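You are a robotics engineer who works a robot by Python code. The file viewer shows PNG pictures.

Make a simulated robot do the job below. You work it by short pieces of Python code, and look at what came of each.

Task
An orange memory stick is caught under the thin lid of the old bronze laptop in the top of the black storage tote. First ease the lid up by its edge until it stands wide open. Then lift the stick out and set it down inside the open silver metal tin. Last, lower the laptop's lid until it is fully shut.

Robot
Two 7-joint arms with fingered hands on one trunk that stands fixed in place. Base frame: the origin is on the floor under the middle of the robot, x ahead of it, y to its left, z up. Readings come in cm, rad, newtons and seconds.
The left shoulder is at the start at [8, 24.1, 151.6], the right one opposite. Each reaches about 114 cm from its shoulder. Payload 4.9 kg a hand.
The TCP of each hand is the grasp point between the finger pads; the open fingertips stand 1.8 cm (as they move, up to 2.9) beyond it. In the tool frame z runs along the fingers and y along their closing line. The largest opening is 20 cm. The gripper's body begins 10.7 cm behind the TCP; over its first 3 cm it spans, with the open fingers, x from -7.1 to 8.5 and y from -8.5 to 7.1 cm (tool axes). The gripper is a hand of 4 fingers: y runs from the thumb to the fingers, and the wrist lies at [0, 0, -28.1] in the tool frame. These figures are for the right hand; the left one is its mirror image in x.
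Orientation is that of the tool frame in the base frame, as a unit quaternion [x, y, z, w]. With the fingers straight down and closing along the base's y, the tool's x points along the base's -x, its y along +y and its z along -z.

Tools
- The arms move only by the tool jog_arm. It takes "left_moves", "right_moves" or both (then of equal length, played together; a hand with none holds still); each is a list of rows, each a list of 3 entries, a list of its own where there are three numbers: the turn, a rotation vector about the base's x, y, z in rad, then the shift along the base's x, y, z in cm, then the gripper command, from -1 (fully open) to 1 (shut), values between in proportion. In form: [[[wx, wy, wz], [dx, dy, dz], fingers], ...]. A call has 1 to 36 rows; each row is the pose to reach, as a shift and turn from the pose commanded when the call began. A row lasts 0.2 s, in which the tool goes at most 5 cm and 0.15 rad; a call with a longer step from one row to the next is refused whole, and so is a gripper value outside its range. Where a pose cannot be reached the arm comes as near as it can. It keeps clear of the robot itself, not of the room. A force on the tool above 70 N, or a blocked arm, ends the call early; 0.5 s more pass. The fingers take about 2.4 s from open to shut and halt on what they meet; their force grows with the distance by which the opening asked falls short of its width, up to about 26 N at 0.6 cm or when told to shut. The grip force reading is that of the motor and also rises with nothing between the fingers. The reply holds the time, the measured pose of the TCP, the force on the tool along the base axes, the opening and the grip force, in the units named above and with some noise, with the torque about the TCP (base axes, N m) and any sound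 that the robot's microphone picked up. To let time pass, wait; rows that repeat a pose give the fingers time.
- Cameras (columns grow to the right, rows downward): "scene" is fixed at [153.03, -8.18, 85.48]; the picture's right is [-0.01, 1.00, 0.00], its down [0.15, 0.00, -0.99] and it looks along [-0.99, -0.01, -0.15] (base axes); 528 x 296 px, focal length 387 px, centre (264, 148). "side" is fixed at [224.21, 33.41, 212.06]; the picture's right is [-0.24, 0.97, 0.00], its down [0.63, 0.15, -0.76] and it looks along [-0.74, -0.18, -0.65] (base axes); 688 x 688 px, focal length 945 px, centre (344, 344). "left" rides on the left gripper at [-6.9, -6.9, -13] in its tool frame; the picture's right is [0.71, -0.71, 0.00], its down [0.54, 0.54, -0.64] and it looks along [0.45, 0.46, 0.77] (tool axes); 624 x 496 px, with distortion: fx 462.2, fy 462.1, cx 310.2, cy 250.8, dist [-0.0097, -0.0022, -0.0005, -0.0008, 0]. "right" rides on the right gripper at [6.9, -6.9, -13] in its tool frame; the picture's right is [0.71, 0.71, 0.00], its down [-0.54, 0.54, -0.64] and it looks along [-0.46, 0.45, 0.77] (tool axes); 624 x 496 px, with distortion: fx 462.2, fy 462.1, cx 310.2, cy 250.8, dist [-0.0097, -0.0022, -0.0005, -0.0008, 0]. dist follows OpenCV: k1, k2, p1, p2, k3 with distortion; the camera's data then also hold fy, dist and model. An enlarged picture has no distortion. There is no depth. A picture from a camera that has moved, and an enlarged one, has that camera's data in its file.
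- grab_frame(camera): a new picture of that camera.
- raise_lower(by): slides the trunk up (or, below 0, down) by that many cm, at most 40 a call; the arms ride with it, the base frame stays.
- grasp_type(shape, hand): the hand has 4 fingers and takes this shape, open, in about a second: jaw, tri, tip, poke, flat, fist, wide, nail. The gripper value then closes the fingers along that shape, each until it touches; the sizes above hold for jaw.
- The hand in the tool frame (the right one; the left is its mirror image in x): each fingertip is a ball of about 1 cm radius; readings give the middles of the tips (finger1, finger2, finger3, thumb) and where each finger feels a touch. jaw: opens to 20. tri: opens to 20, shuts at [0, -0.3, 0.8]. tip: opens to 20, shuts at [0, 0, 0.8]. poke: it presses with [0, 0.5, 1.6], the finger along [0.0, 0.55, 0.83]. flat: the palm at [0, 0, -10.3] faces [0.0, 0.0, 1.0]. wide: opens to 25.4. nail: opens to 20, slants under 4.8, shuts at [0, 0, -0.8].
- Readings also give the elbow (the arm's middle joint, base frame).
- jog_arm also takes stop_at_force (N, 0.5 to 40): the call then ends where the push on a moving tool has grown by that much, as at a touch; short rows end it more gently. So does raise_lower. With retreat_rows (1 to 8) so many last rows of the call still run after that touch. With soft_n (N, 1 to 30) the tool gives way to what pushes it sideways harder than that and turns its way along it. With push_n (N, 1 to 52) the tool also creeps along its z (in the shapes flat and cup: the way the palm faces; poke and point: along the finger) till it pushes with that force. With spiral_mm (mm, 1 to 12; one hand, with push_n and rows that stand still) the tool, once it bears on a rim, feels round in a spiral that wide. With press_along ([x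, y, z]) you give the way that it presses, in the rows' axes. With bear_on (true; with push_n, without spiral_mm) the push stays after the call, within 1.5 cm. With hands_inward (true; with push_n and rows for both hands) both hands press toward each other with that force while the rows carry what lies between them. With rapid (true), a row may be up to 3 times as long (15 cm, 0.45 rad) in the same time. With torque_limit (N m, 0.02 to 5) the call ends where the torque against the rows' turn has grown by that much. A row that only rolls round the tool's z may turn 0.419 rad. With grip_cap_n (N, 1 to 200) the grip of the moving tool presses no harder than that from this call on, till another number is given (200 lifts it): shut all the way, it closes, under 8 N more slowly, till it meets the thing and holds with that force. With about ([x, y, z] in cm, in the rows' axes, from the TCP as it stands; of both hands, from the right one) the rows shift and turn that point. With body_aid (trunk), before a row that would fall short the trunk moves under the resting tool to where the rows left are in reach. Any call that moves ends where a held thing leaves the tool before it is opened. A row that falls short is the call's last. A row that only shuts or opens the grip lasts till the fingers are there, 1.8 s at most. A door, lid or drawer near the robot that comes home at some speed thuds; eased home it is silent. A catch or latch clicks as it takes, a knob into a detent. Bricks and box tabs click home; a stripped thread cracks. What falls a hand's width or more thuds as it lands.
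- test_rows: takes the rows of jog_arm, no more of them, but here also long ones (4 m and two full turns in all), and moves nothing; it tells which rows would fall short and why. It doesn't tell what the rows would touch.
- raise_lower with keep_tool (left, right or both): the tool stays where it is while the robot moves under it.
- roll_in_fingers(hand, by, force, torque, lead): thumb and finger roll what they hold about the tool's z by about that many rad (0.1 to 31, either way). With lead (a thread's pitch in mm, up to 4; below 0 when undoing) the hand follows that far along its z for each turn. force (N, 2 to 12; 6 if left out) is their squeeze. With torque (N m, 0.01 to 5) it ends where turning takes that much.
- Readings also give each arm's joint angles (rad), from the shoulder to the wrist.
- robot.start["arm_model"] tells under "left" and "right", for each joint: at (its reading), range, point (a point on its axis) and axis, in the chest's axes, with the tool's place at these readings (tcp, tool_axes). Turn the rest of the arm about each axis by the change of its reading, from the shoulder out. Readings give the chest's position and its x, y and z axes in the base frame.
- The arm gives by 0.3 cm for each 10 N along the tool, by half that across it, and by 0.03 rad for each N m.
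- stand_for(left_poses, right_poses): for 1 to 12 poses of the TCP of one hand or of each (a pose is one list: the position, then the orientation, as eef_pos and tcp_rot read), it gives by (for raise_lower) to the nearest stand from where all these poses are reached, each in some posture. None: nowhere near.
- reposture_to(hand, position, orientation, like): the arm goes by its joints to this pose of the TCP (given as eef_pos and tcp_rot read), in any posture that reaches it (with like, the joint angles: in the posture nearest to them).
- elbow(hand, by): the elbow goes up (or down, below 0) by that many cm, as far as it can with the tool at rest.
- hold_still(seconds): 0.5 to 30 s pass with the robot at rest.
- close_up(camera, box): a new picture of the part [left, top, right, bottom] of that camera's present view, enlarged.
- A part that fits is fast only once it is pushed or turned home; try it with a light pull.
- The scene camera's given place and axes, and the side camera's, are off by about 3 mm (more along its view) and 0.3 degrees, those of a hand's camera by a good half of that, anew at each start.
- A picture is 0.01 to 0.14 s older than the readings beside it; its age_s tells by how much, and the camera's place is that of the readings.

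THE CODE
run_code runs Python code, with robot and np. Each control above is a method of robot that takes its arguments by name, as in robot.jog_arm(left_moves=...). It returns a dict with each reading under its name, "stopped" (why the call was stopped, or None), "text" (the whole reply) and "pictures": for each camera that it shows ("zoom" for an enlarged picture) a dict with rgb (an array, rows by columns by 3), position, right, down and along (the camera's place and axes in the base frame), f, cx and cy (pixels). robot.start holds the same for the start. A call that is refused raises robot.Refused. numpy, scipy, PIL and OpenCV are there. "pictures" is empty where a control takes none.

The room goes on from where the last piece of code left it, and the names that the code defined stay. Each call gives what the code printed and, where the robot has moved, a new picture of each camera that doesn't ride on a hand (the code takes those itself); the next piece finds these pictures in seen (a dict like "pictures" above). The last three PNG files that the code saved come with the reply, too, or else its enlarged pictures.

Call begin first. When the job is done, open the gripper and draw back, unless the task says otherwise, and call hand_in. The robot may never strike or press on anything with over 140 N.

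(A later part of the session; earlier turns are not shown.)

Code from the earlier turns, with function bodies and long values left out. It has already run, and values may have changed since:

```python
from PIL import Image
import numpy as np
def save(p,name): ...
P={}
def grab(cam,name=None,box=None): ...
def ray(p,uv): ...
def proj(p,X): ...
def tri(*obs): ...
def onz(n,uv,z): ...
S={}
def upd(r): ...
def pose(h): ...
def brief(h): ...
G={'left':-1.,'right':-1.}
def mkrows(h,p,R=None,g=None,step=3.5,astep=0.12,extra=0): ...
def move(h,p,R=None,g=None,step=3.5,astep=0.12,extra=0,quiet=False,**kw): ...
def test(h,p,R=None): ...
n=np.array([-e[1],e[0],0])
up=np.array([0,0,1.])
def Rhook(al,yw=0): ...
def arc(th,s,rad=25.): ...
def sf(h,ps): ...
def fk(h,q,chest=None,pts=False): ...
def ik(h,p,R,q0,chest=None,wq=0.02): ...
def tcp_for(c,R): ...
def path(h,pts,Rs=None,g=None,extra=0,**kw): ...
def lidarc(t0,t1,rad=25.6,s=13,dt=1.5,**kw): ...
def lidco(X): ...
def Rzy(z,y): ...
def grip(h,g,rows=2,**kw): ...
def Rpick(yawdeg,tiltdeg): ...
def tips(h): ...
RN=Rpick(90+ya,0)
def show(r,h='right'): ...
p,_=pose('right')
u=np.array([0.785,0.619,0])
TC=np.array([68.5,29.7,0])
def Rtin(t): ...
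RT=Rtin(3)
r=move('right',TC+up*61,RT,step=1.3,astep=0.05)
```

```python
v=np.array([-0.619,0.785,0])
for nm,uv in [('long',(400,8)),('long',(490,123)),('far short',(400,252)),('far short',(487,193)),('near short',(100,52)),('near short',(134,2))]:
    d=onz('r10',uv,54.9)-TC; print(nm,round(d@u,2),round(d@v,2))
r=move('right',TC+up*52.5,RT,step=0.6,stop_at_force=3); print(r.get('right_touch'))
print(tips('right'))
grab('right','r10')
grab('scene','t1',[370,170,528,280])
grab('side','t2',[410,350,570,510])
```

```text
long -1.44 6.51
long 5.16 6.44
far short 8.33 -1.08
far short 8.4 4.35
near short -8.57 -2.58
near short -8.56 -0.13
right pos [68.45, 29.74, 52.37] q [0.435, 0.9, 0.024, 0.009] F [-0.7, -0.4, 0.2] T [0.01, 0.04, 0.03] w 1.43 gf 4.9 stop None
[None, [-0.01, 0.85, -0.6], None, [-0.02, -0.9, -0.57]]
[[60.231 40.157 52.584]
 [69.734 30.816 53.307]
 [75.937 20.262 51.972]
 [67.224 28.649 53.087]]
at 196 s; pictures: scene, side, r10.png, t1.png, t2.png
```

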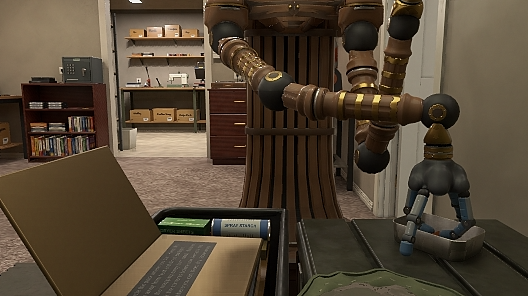

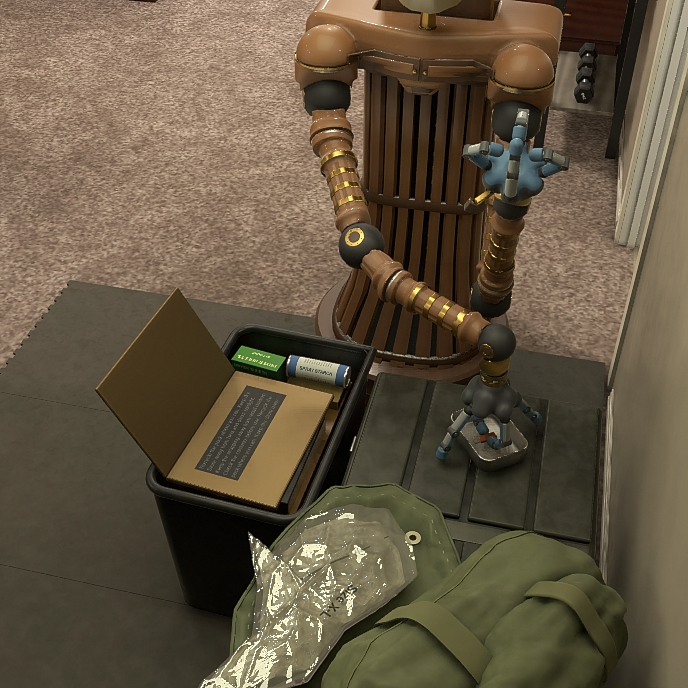

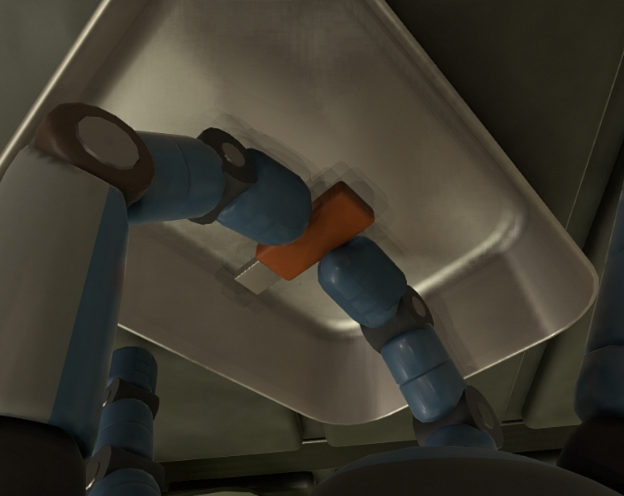

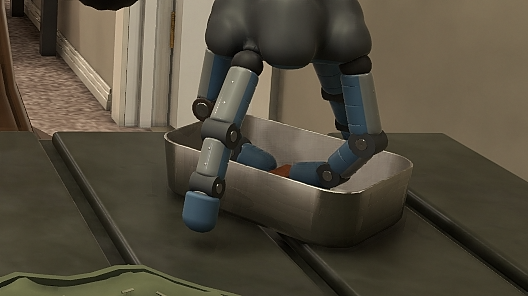

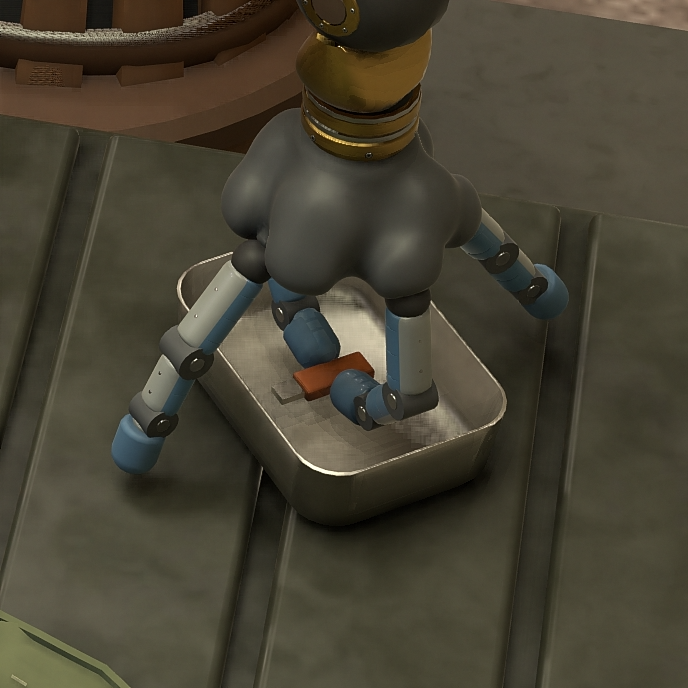

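```python
r=move('right',TC+up*50.15,RT,step=0.25,stop_at_force=8); show(r)
print(tips('right'))
grab('right','r10')
grab('scene','t1',[370,170,528,280])
grab('side','t2',[410,350,570,510])
```

```text
right pos [68.6, 29.65, 50.85] q [0.435, 0.9, 0.02, 0.021] F [-0.8, -0.1, 2.3] T [-0.15, -0.17, 0.05] w 1.43 gf 4.7 stop stopped in row 9 (right hand): the force on the tool changed by as much as was asked; the commanded pose now lies on the row's line, as far along as the tool got
right_eef_pos: [68.6, 29.65, 50.85]
right_tcp_rot: [0.435, 0.9, 0.02, 0.021]
right_wrist_force: [-0.8, -0.1, 2.3]
right_torque: [-0.15, -0.17, 0.05]
right_grip_width: 1.43
right_gripper_force: 4.7
right_shape: nail
right_fingertips: [[13.27, 0.04, -0.15], [0.05, 1.72, -0.85], [-12.17, 0.02, 0.3], [-0.09, -1.6, -0.8]]
right_touch: [[13.37, -0.03, 0.7], [0.02, 0.87, -0.58], [-12.23, 0.01, 1.1], [0.03, -0.83, -0.55]]
 stopped in row 9 (right hand): the force on the tool changed by as much as was asked; the commanded pose now lies on the row's line, as far along as the tool got
[[60.386 40.073 50.731]
 [69.867 30.742 51.791]
 [76.186 20.129 50.8  ]
 [67.36  28.572 51.564]]
at 198 s; pictures: scene, side, r10.png, t1.png, t2.png
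```

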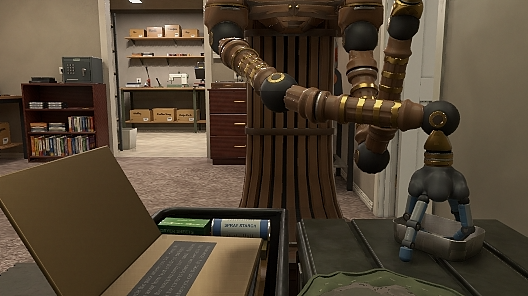

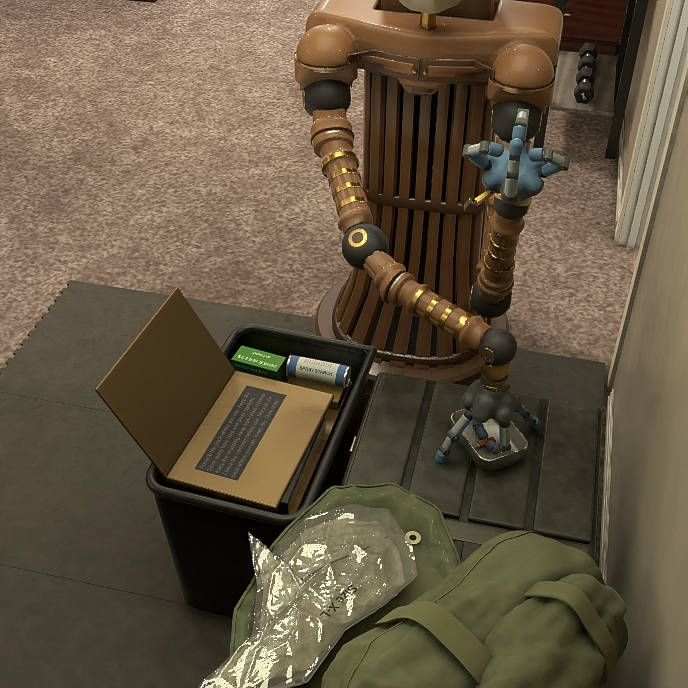

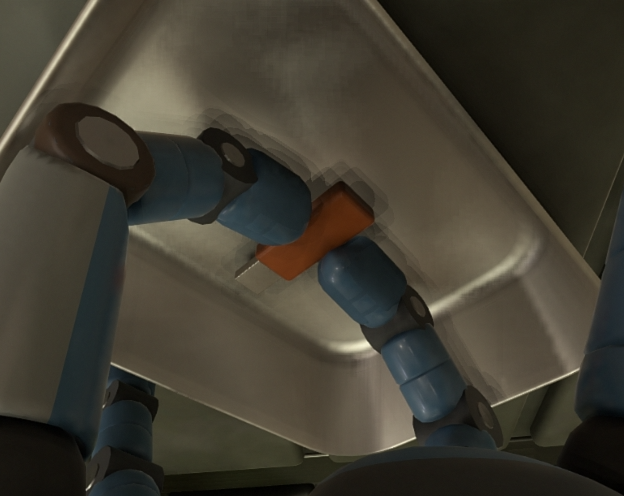

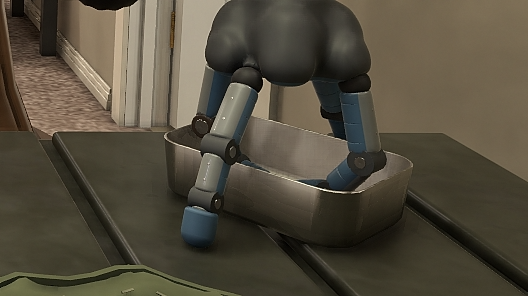

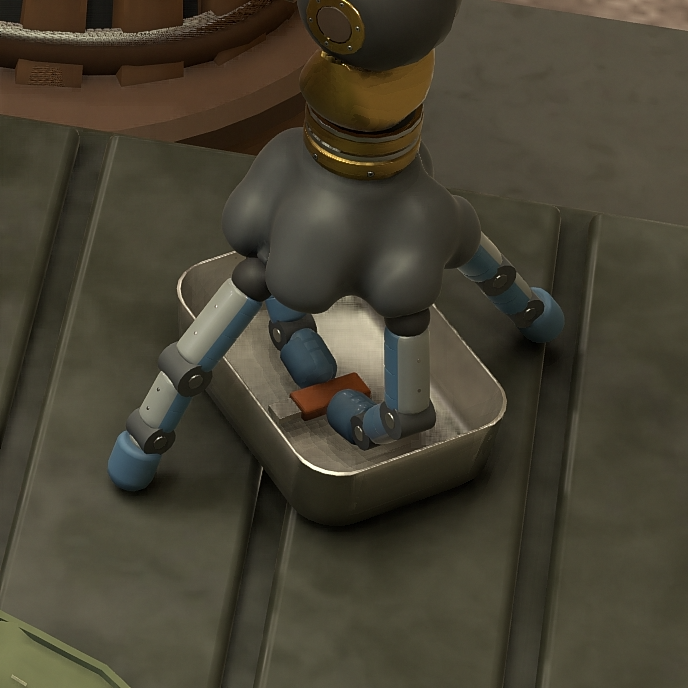

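```python
G['right']=0.7
r=upd(robot.jog_arm(right_moves=[[[0,0,0],[0,0,0],0.7]]*5)); show(r); print([k for k in r if 'sound' in k.lower()], r['text'][-300:])
grab('right','r10')
p,R=pose('right')
r=move('right',p+up*4,R,step=0.8)
if r['stopped']: r=move('right',p+up*4,R,step=0.8)
r=move('right',p+up*12,RT,step=1.5)
grab('right','r11')
grab('side','t2',[410,350,570,510])
```

```text
right_eef_pos: [68.44, 29.73, 51.04]
right_tcp_rot: [0.435, 0.9, 0.024, 0.013]
right_wrist_force: [-1.9, -1.5, 5.6]
right_mean force: [-0.4, 0.44, 3.5]
right_torque: [0.07, -0.09, 0.04]
right_grip_width: 3.07
right_gripper_force: 0.1
right_shape: nail
right_fingertips: [[14.58, 0.04, -1.3], [0.01, 2.48, -0.84], [-14.53, -0.05, -1.32], [0.03, -2.56, -0.86]]
right_touch: [-, [-0.02, 7.8, -3.67], -, [-0.01, -8.51, -4.54]]
 None
[] 374, 1.1, -1.157, 0.782, 0.929, -1.45, 0.408]
right_elbow: [44.49, -5.59, 83.98]
right joints allow a turn about the tool's z of: [2.793, -3.491]
trunk travel left (down, up): [-4.3, 79.7]
chest position: [0.4, 0.13, 103.36]
chest axes: [[1.0, 0.0, -0.004], [0.0, 1.0, -0.0015], [0.004, 0.0015, 1.0]]
right pos [68.51, 29.57, 54.96] q [0.436, 0.9, 0.022, 0.014] F [0.0, 0.0, 0.1] T [0.03, -0.01, -0.02] w 3.08 gf 0.1 stop None
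right pos [68.39, 29.76, 62.78] q [0.436, 0.899, 0.025, 0.009] F [0.4, -0.4, -0.4] T [-0.01, -0.01, 0.0] w 3.08 gf 0.1 stop None
at 203 s; pictures: scene, side, r10.png, r11.png, t2.png
```

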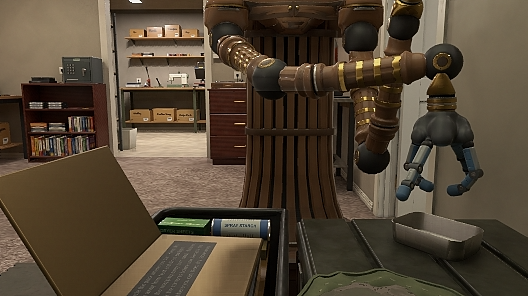

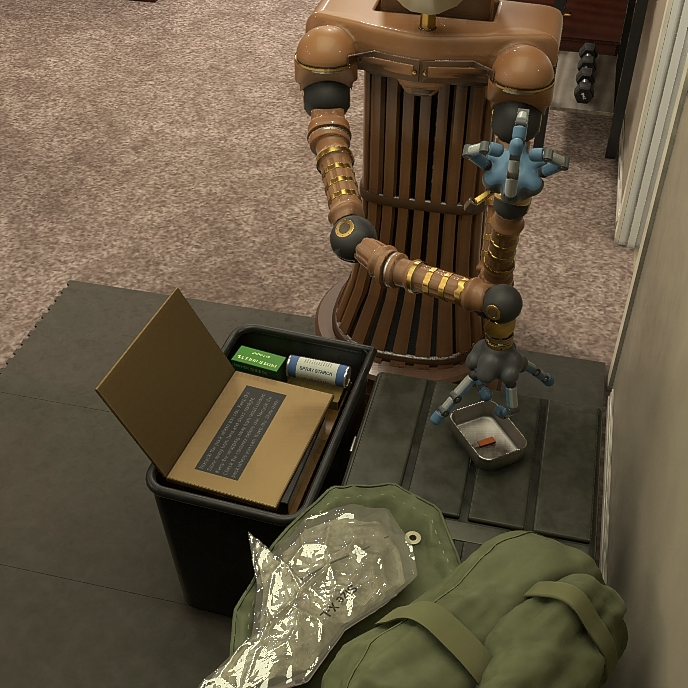

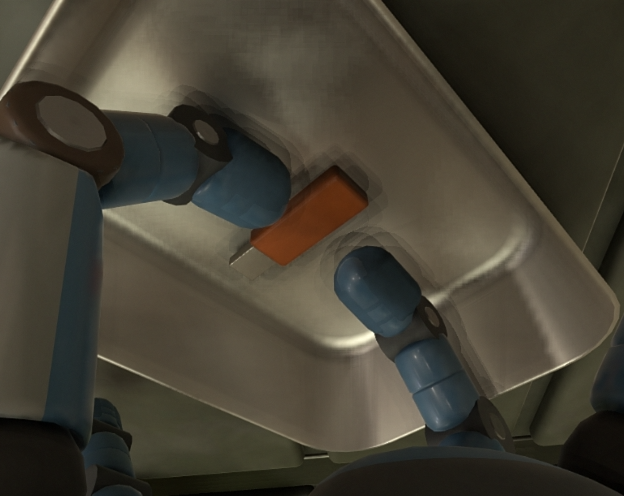

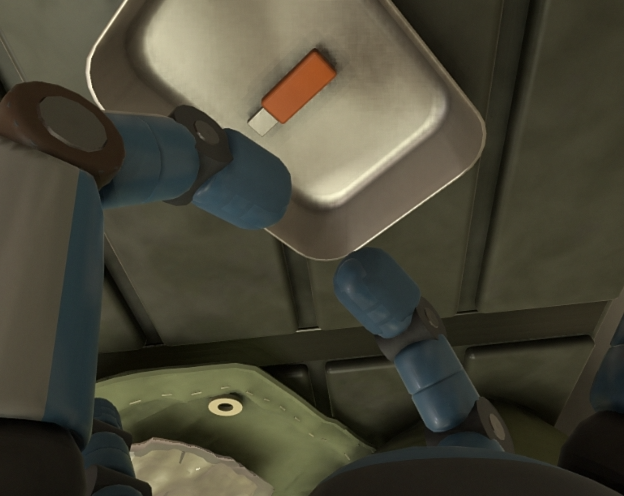

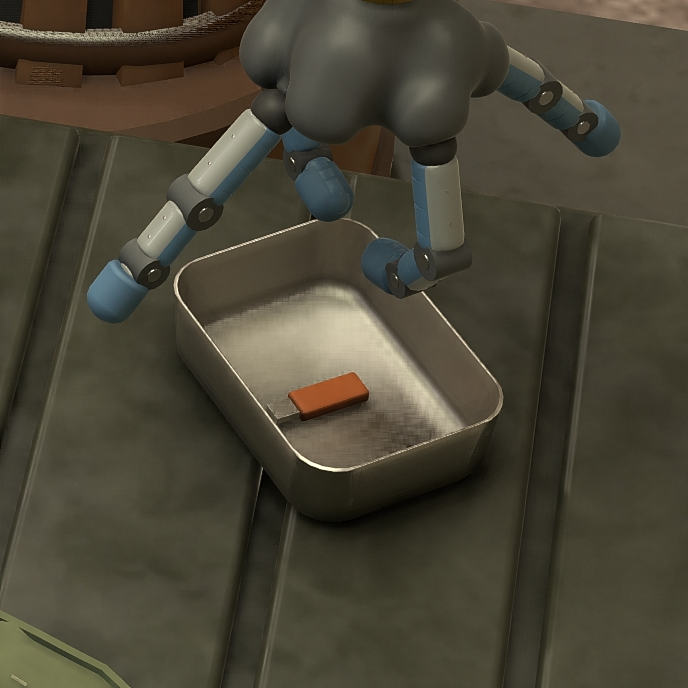

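```python
def Rpush(al):
    al=np.radians(al); return Rzy(n*np.sin(al)-up*np.cos(al), n*np.cos(al)+up*np.sin(al))
RA=Rzy([0.45,0.15,-0.88],[0.1,1,0])
test('right',[70,-5,76],RA)
move('right',[69,22,68],Rzy([0.2,0.1,-0.97],[0.7,0.7,0]),step=2.5)
move('right',[70,-5,76],RA,step=3)
upd(robot.grasp_type(shape='poke',hand='right')); G['right']=-1
print(S['right_fingertips'],S['right_joint angles'],S['right_elbow'])
grab('side','t2',[80,250,400,570])
grab('scene','t1',[0,120,310,296])
RB=Rzy([0.35,0.6,-0.72],[0,0.75,0.65])
test('right',[69,-45,84],RB)
```

```text
every row is in reach
right fingertips at the last pose, as now bent (base frame): [[56.4, -3.8, 70.8], [69.7, -2.6, 77.3], [82.4, -6.4, 83.8], [69.6, -7.5, 76.4]]
right pos [69.04, 22.24, 68.22] q [0.375, 0.92, 0.088, 0.077] F [-1.1, -0.2, 0.3] T [0.02, 0.05, -0.02] w 3.08 gf 0.1 stop None
right pos [70.03, -5.42, 75.94] q [0.028, 0.97, 0.082, 0.228] F [-0.1, -0.7, -0.3] T [0.0, 0.0, 0.02] w 3.08 gf 0.1 stop None
[[3.25, 0.0, -3.73], [0.02, 3.19, -3.51], [-3.3, 0.02, -3.71], [0.02, 0.51, 0.65]] [0.653, 1.19, -1.358, 2.065, 0.904, -1.644, -0.276] [43.68, -46.16, 86.61]
every row is in reach
right fingertips at the last pose, as now bent (base frame): [[64.5, -46.2, 85.8], [67.7, -44.3, 88.6], [70.7, -47.7, 87.6], [69.2, -44.0, 83.9]]
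at 209 s; pictures: scene, side, t2.png, t1.png
```

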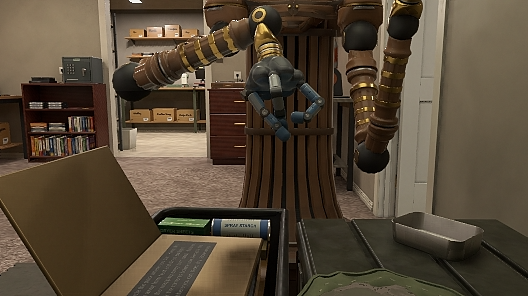

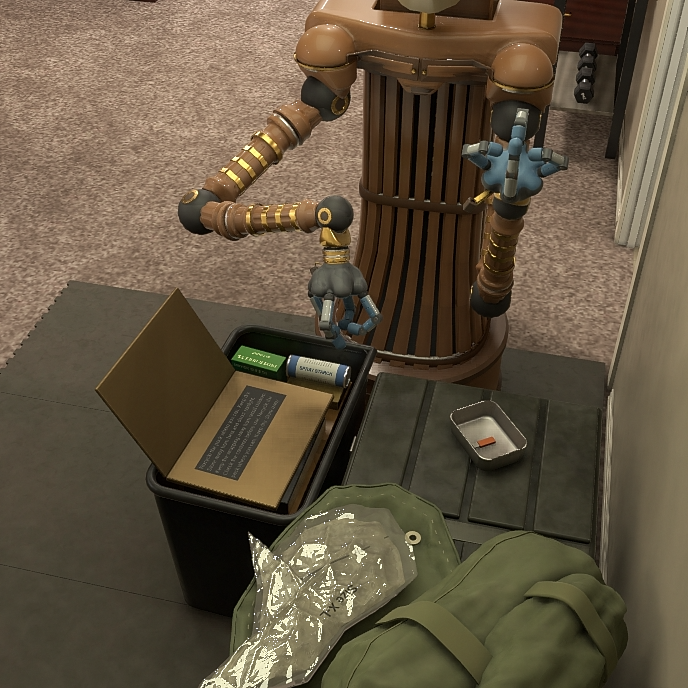

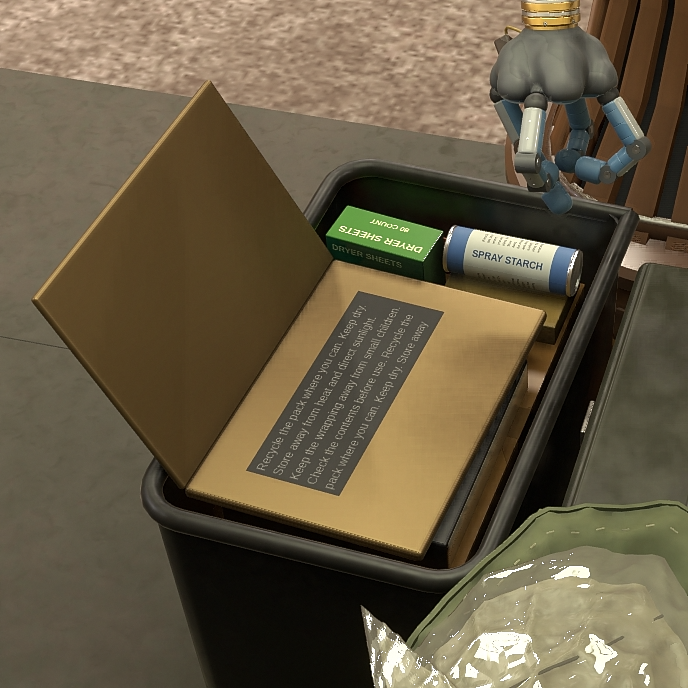

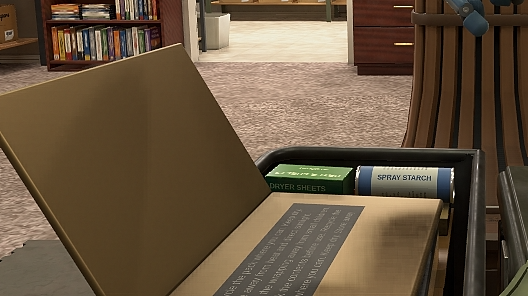

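```python
X,er=tri(('t1',(180,43)),('t2',(208,80))); print(X,er,lidco(X))
print('base far front corner',onz('t2',(422,555),47.1),'was',onz('s0',(378,543),47.1))
print('base near front corner',onz('t2',(545,312),47.1),'was',onz('s0',(538,236),47.1))
move('right',[69,-45,84],RB,step=3)
print(S['right_joint angles'],S['right_elbow'])
H0=np.array([55.1,-36.6,47.6])
def alp(t): return 5+45*np.clip(t/120.,0,1)
def segdist(a,b,t):
    ss=np.linspace(0,38.6,20); rr=np.linspace(0,27,15)
    L=np.array([arc(np.radians(t),s_,r_) for s_ in ss for r_ in rr])
    return min(np.linalg.norm(L-(a+(b-a)*k),axis=1).min() for k in np.linspace(0,1,15))
q=np.array(S['right_joint angles'])
for t in (135,125,110,90,70,50,30,15,3):
    R=Rpush(alp(t)); p=tcp_for(arc(np.radians(t),16,25.3),R); q,er=ik('right',p,R,q); J=fk('right',q,pts=True)[2]
    print(t,p,q,round(er,2),J[3],round(segdist(J[3],J[5],min(t-4,122)),1))
test('right',tcp_for(arc(np.radians(122),16,25.3)-n*9+up*8,Rpush(50)),Rpush(50))
```

```text
[ 54.002 -50.452  70.746] [0.08, 0.08] [  0.193  27.16  121.547]
base far front corner [ 96.299 -13.345  47.1  ] was [ 96.012 -13.18   47.1  ]
base near front corner [58.16  -9.875 47.1  ] was [58.26  -9.329 47.1  ]
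right pos [69.02, -44.73, 84.02] q [0.06, 0.924, 0.336, 0.17] F [-0.3, -1.2, -0.7] T [0.01, 0.03, 0.0] w 0.0 gf 0.2 stop None
[1.286, 1.072, -0.993, 1.702, 1.649, -1.602, -1.147] [22.78, -61.89, 83.21]
135 [ 69.066 -56.727  65.993] [ 1.11   1.15  -1.125  0.831  1.823 -1.79  -1.74 ] 0.0 [ 29.71  -59.615  85.799] 23.6
125 [ 69.42  -53.368  68.827] [ 1.136  1.122 -1.092  0.996  1.814 -1.783 -1.603] 0.0 [ 28.515 -59.81   84.732] 23.3
110 [ 70.038 -47.507  71.919] [ 1.159  1.117 -1.121  1.232  1.798 -1.722 -1.406] 0.0 [ 27.697 -60.127  84.444] 25.4
90 [ 70.954 -38.826  73.522] [ 1.129  1.144 -1.192  1.464  1.729 -1.629 -1.17 ] 0.0 [ 29.021 -59.799  85.315] 28.6
70 [ 71.871 -30.135  72.063] [ 1.033  1.148 -1.245  1.595  1.598 -1.579 -0.969] 0.0 [ 32.419 -57.549  85.297] 29.5
50 [ 72.679 -22.474  67.725] [ 0.899  1.115 -1.289  1.633  1.423 -1.573 -0.819] 0.0 [ 36.28  -53.414  83.753] 30.0
30 [ 73.281 -16.758  61.036] [ 0.761  1.051 -1.33   1.59   1.235 -1.581 -0.738] 0.0 [ 39.107 -48.261  81.08 ] 30.4
15 [ 73.555 -14.166  54.957] [ 0.668  0.994 -1.356  1.513  1.098 -1.579 -0.721] 0.0 [ 40.185 -44.405  78.792] 30.7
3 [ 73.648 -13.28   49.745] [ 0.603  0.948 -1.372  1.429  0.995 -1.567 -0.727] 0.0 [ 40.477 -41.581  77.005] 29.8
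every row is in reach
right fingertips at the last pose, as now bent (base frame): [[64.8, -63.8, 80.0], [68.4, -62.0, 82.6], [71.6, -64.6, 80.0], [68.6, -60.7, 77.0]]
at 213 s; pictures: scene, side
```

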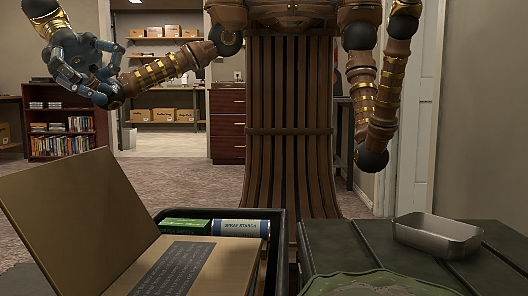

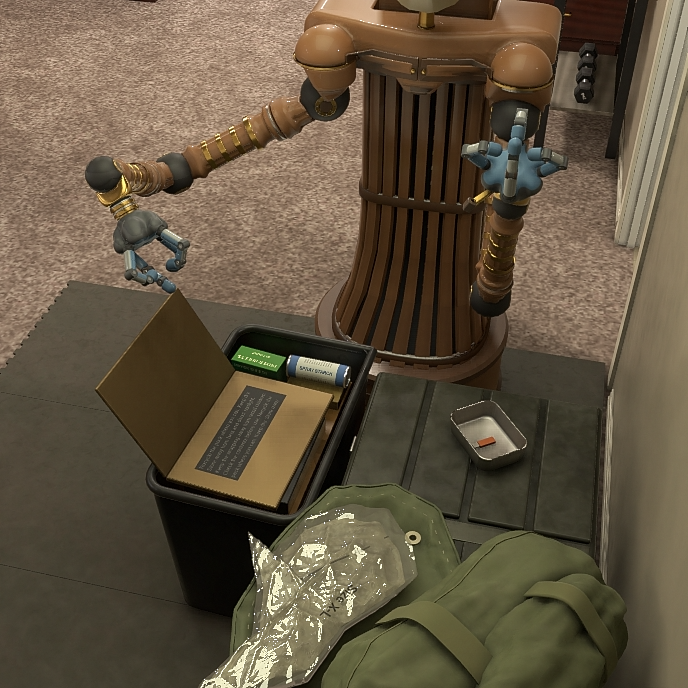

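```python
R=Rpush(50)
c=arc(np.radians(132),17,25.3)
move('right',tcp_for(c-n*2.5+up*9,R),R,step=3)
print(S['right_fingertips'],S['right_joint angles'])
move('right',tcp_for(c,R),R,step=1.2,stop_at_force=4)
print(lidco(tips('right')[3]),S['right_joint angles'])
grab('right','r12')
grab('scene','t1',[0,90,200,240])
grab('side','t2',[60,220,280,440])
```

```text
right pos [69.93, -58.57, 75.92] q [0.05, 0.904, 0.423, 0.02] F [0.9, -0.5, 0.4] T [-0.02, 0.02, -0.02] w 0.0 gf 0.1 stop None
[[3.37, -0.07, -3.8], [-0.06, 3.4, -3.79], [-3.38, 0.03, -3.9], [-0.04, 0.0, 0.74]] [1.096, 1.223, -0.998, 0.852, 1.815, -1.897, -1.635]
right pos [70.08, -55.75, 66.91] q [0.048, 0.905, 0.422, 0.023] F [-0.6, 0.0, 0.1] T [0.03, 0.01, 0.04] w 0.0 gf 0.0 stop None
[ 16.947  25.309 131.912] [1.093, 1.11, -1.038, 0.867, 1.749, -1.808, -1.702]
at 218 s; pictures: scene, side, r12.png, t1.png, t2.png
```

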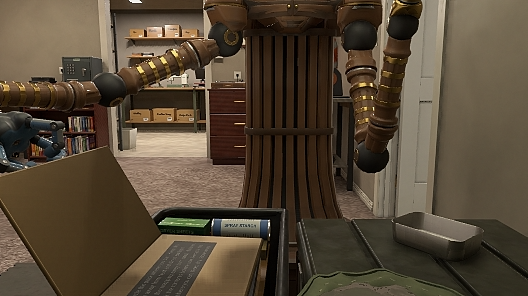

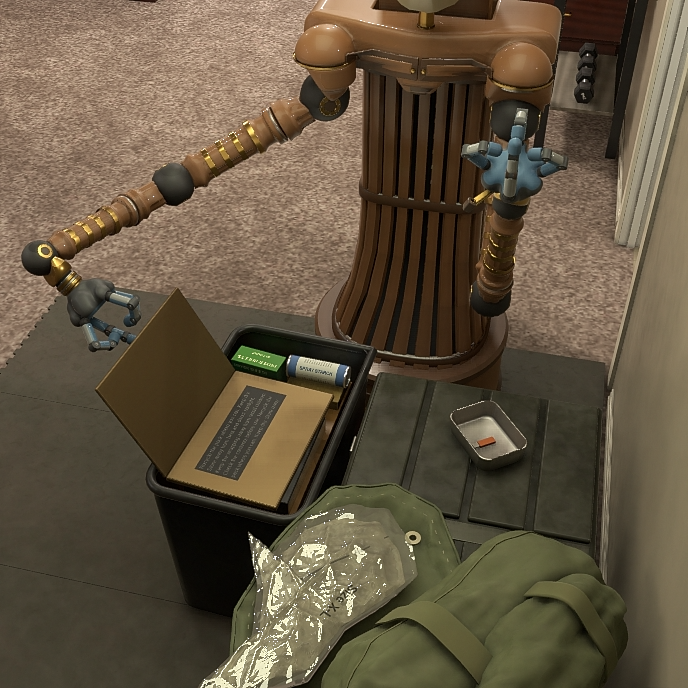

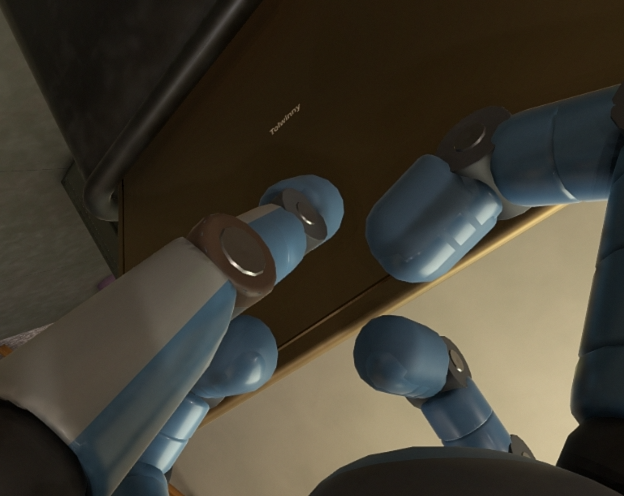

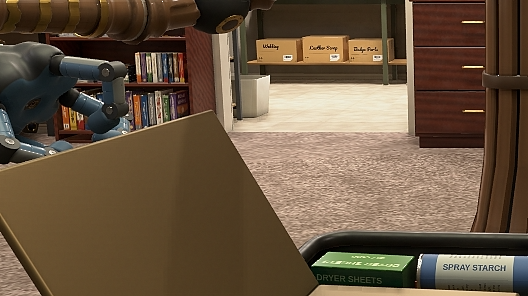

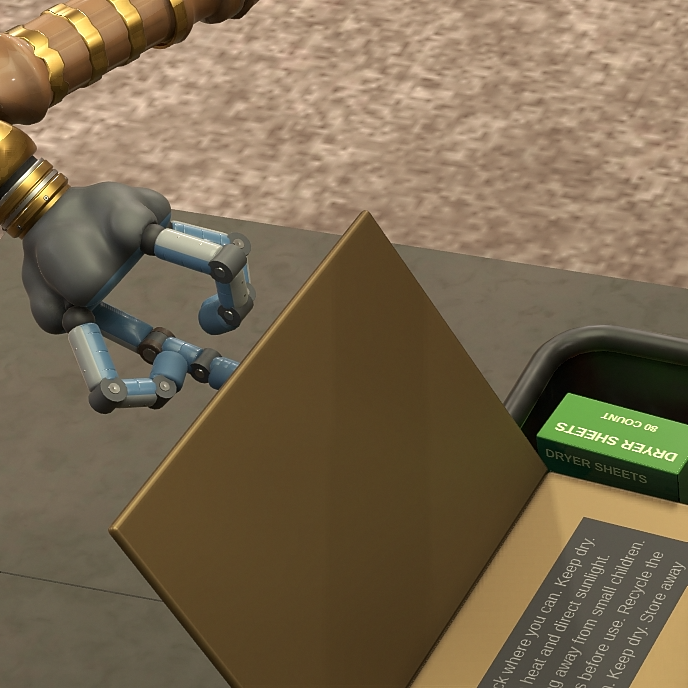

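```python
def closearc(t0,t1,rad=25.3,s=17,dt=1.2,**kw):
    k=int(np.ceil(abs(t1-t0)/dt)); ts=np.linspace(t0,t1,k+1)[1:]
    Rs=[Rpush(alp(t)) for t in ts]
    r=path('right',[tcp_for(arc(np.radians(t),s,rad),R) for t,R in zip(ts,Rs)],Rs,**kw)
    print(r.get('right_mean force'),r.get('right_touch'),'thumb',lidco(tips('right')[3]))
    return r
r=closearc(132,115,dt=1.0,stop_at_force=12,extra=3)
if not r['stopped']: r=closearc(115,88,dt=1.0,stop_at_force=8,extra=3)
grab('scene','t1',[0,90,310,296])
grab('side','t2',[80,250,400,570])
```

```text
right pos [70.66, -49.79, 70.78] q [0.05, 0.913, 0.405, 0.02] F [-2.7, -4.5, -3.4] T [-0.05, 0.04, 0.02] w 0.0 gf 0.1 stop None
[-2.11, -4.88, -3.24] [None, None, None, [0.01, 0.64, 1.15]] thumb [ 16.897  25.182 115.741]
right pos [72.04, -38.05, 73.7] q [0.046, 0.943, 0.328, 0.018] F [0.1, -3.5, 0.4] T [-0.03, -0.01, 0.02] w 0.0 gf 0.1 stop None
[-0.66, -3.94, -0.27] [None, None, None, [-0.01, 0.6, 1.38]] thumb [17.038 25.532 88.217]
at 229 s; pictures: scene, side, t1.png, t2.png
```

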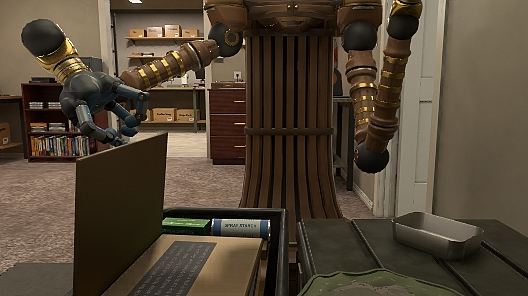

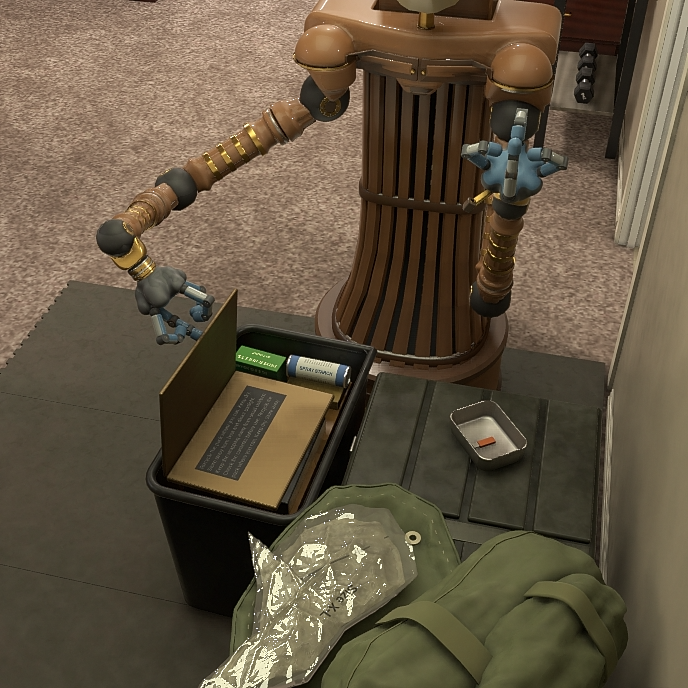

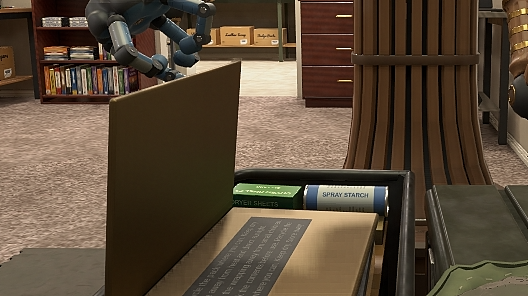

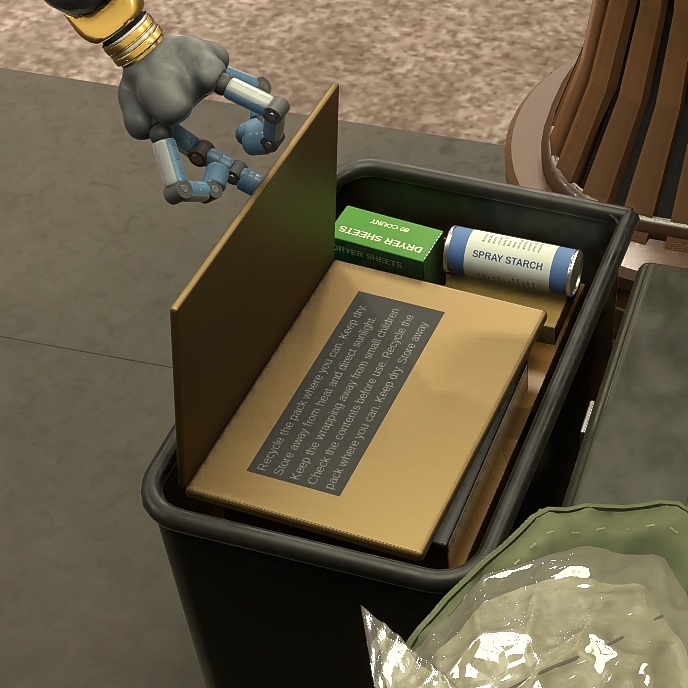

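```python
r=closearc(88,52,dt=1.1,stop_at_force=8,extra=2)
if not r['stopped']: r=closearc(52,18,dt=1.1,stop_at_force=8,extra=3)
grab('scene','t1',[90,150,310,296])
grab('side','t2',[140,310,390,560])
```

```text
right pos [73.56, -23.26, 68.4] q [0.052, 0.976, 0.211, 0.011] F [0.4, -2.3, 0.4] T [-0.04, 0.0, -0.01] w 0.0 gf 0.0 stop None
[0.08, -1.5, 1.17] [None, None, None, [0.27, -0.17, 1.99]] thumb [16.999 25.408 52.384]
right pos [74.63, -14.45, 56.2] q [0.053, 0.994, 0.1, 0.006] F [-0.6, -0.9, 1.4] T [0.0, -0.01, 0.0] w 0.0 gf 0.0 stop None
[0.25, -0.22, 0.97] [None, None, None, [0.12, -0.15, 1.91]] thumb [17.14  25.472 18.009]
at 243 s; pictures: scene, side, t1.png, t2.png
```

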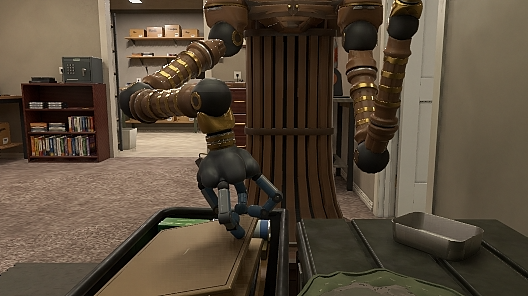

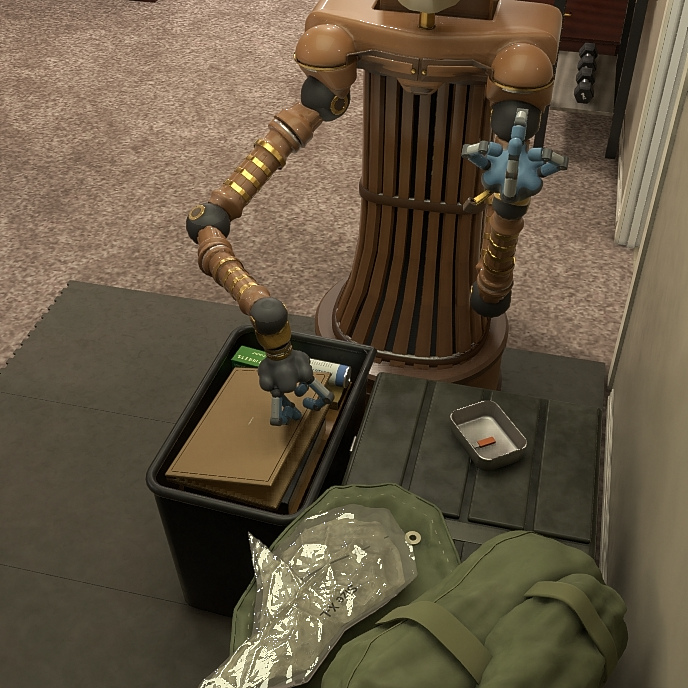

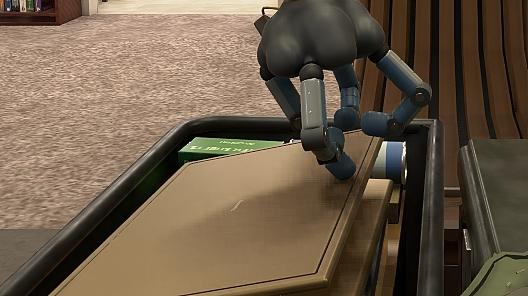

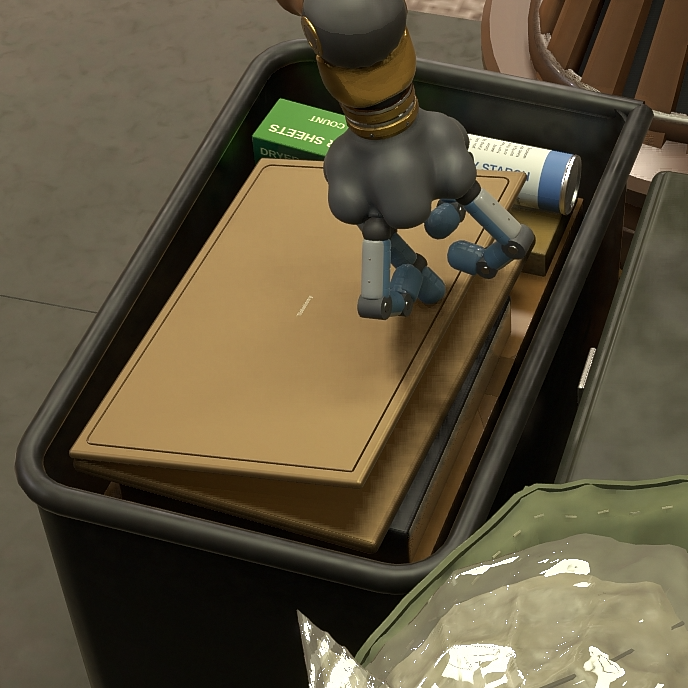

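```python
r=closearc(18,1,dt=0.5,stop_at_force=6); print(r['text'][-700:]); print(tips('right')[3])
grab('scene','t1',[150,200,310,296])
grab('side','t2',[140,310,390,560])
grab('side','t3',[160,450,310,530])
```

```text
right pos [74.66, -13.36, 50.5] q [0.049, 0.997, 0.059, 0.001] F [-0.9, 0.1, 3.4] T [0.0, 0.01, -0.02] w 0.0 gf 0.1 stop stopped in row 30 (right hand): the force on the tool changed by as much as was asked; the commanded pose now lies on the row's line, as far along as the tool got
None [None, None, None, [-0.12, 0.01, 1.83]] thumb [16.909 25.557  4.626]
p_width: 0.0
right_gripper_force: 0.1
right_shape: poke
right_fingertips: [[3.37, -0.07, -3.8], [-0.06, 3.4, -3.79], [-3.38, 0.03, -3.9], [0.1, 0.21, 0.87]]
right_touch: [-, -, -, [-0.12, 0.01, 1.83]]
right_joint angles: [0.611, 1.038, -1.484, 1.405, 1.107, -1.471, -0.705]
right_elbow: [42.2, -42.8, 80.14]
right joints allow a turn about the tool's z of: [4.014, -2.269]
trunk travel left (down, up): [-4.4, 79.6]
chest position: [0.44, 0.07, 103.62]
chest axes: [[1.0, 0.0001, -0.0042], [-0.0001, 1.0, 0.0002], [0.0042, -0.0002, 1.0]]
stopped in row 30 (right hand): the force on the tool changed by as much as was asked; the commanded pose now lies on the row's line, as far along as the tool got
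[ 74.588 -13.04   49.661]
at 250 s; pictures: scene, side, t1.png, t2.png, t3.png
```

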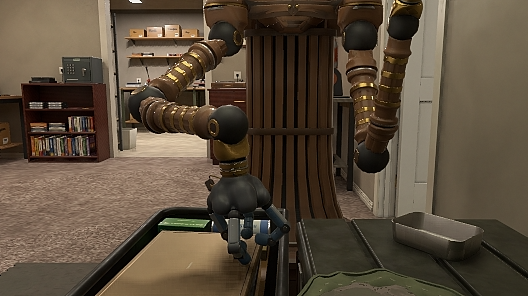

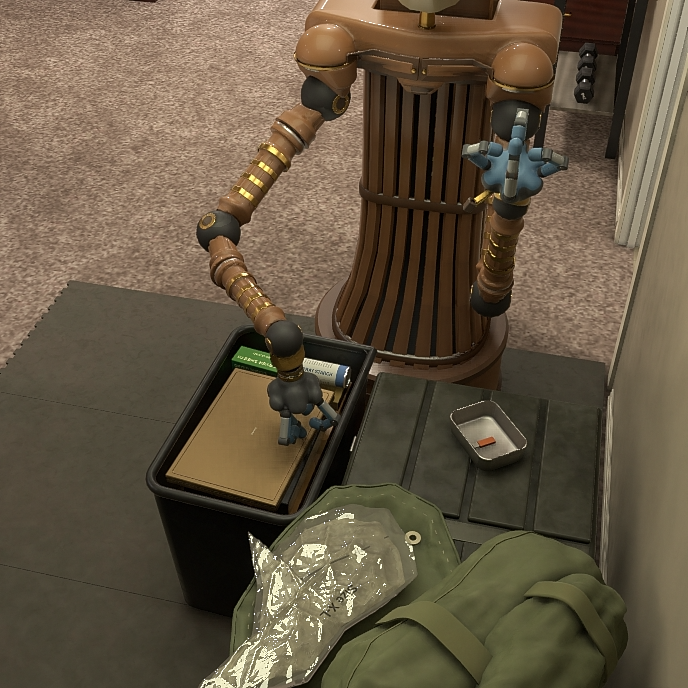

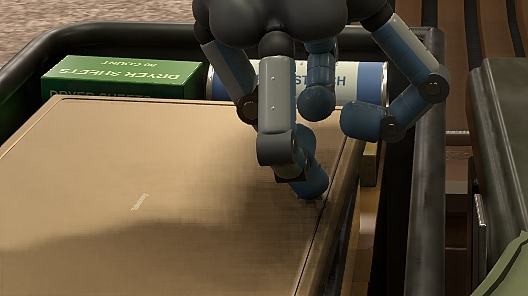

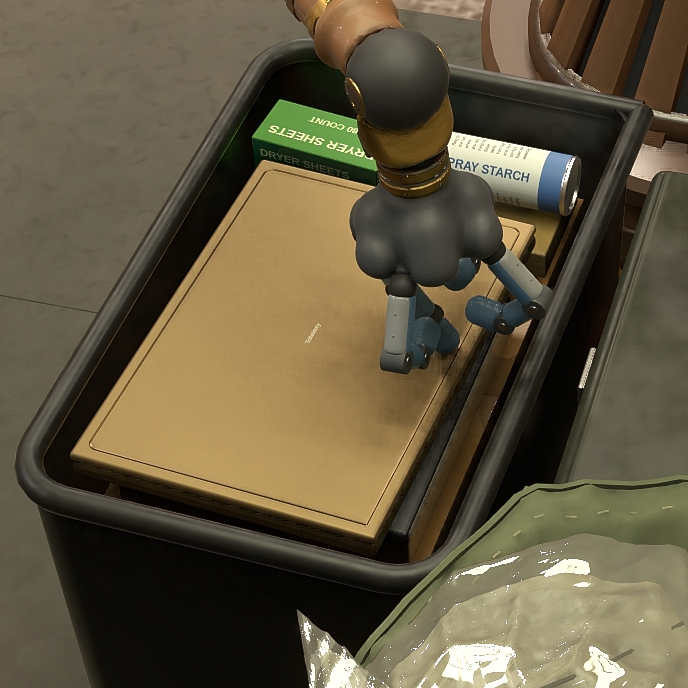

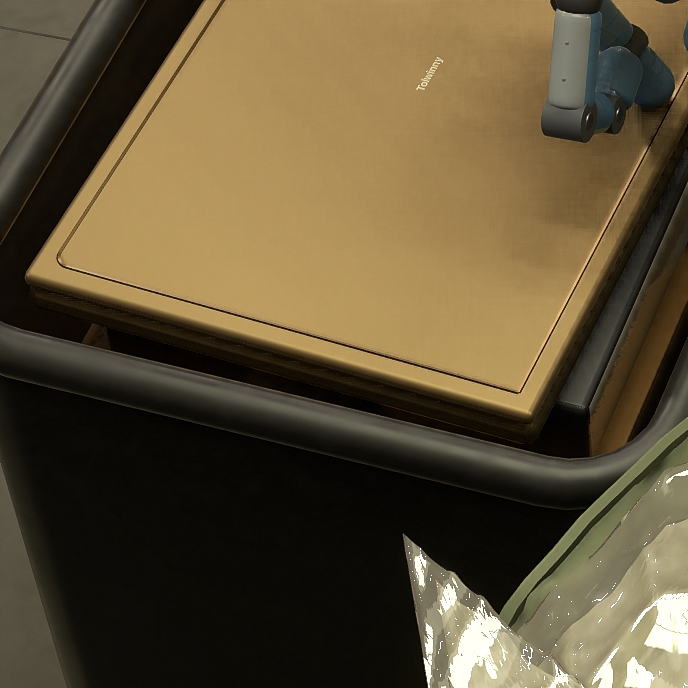

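```python
r=upd(robot.jog_arm(right_moves=[[[0,0,0],[0,0,0],-1]]*14,push_n=9,press_along=[0,0,-1])); show(r); print(tips('right')[3]); print(r['text'][-200:])
grab('side','t3',[160,470,310,530])
p,R=pose('right')
move('right',p+up*3,R,step=0.6)
move('right',p+up*16+n*2,R,step=2.5)
p4=grab('side','t4',[160,470,310,530])
a=np.asarray(P['t4']['rgb']).astype(float); Image.fromarray((255*(a/255)**0.55).astype(np.uint8)).save('t4.png')
grab('scene','t1',[215,225,285,296])
```

```text
right_eef_pos: [74.75, -13.37, 50.32]
right_tcp_rot: [0.049, 0.997, 0.055, 0.003]
right_wrist_force: [-0.4, 1.6, 9.0]
right_mean force: [-0.84, -0.56, 8.46]
right_torque: [0.05, 0.02, -0.01]
right_grip_width: 0.0
right_gripper_force: 0.1
right_shape: poke
right_fingertips: [[3.37, -0.07, -3.8], [-0.06, 3.4, -3.79], [-3.38, 0.03, -3.9], [-0.06, -0.07, 0.78]]
right_touch: [-, -, -, [0.02, -0.07, 1.9]]
 None
[ 74.812 -13.36   49.537]
out the tool's z of: [4.014, -2.269]
trunk travel left (down, up): [-4.4, 79.6]
chest position: [0.4, 0.08, 103.62]
chest axes: [[1.0, 0.0001, -0.0037], [-0.0001, 1.0, 0.0001], [0.0037, -0.0001, 1.0]]
right pos [74.75, -13.29, 53.02] q [0.049, 0.997, 0.054, 0.002] F [0.3, -0.8, -0.8] T [0.0, 0.03, -0.02] w 0.0 gf 0.1 stop None
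right pos [74.86, -11.7, 66.32] q [0.049, 0.997, 0.054, 0.002] F [-0.3, -0.4, 0.2] T [0.02, 0.01, 0.01] w 0.0 gf 0.0 stop None
at 256 s; pictures: scene, side, t3.png, t4.png, t1.png
```

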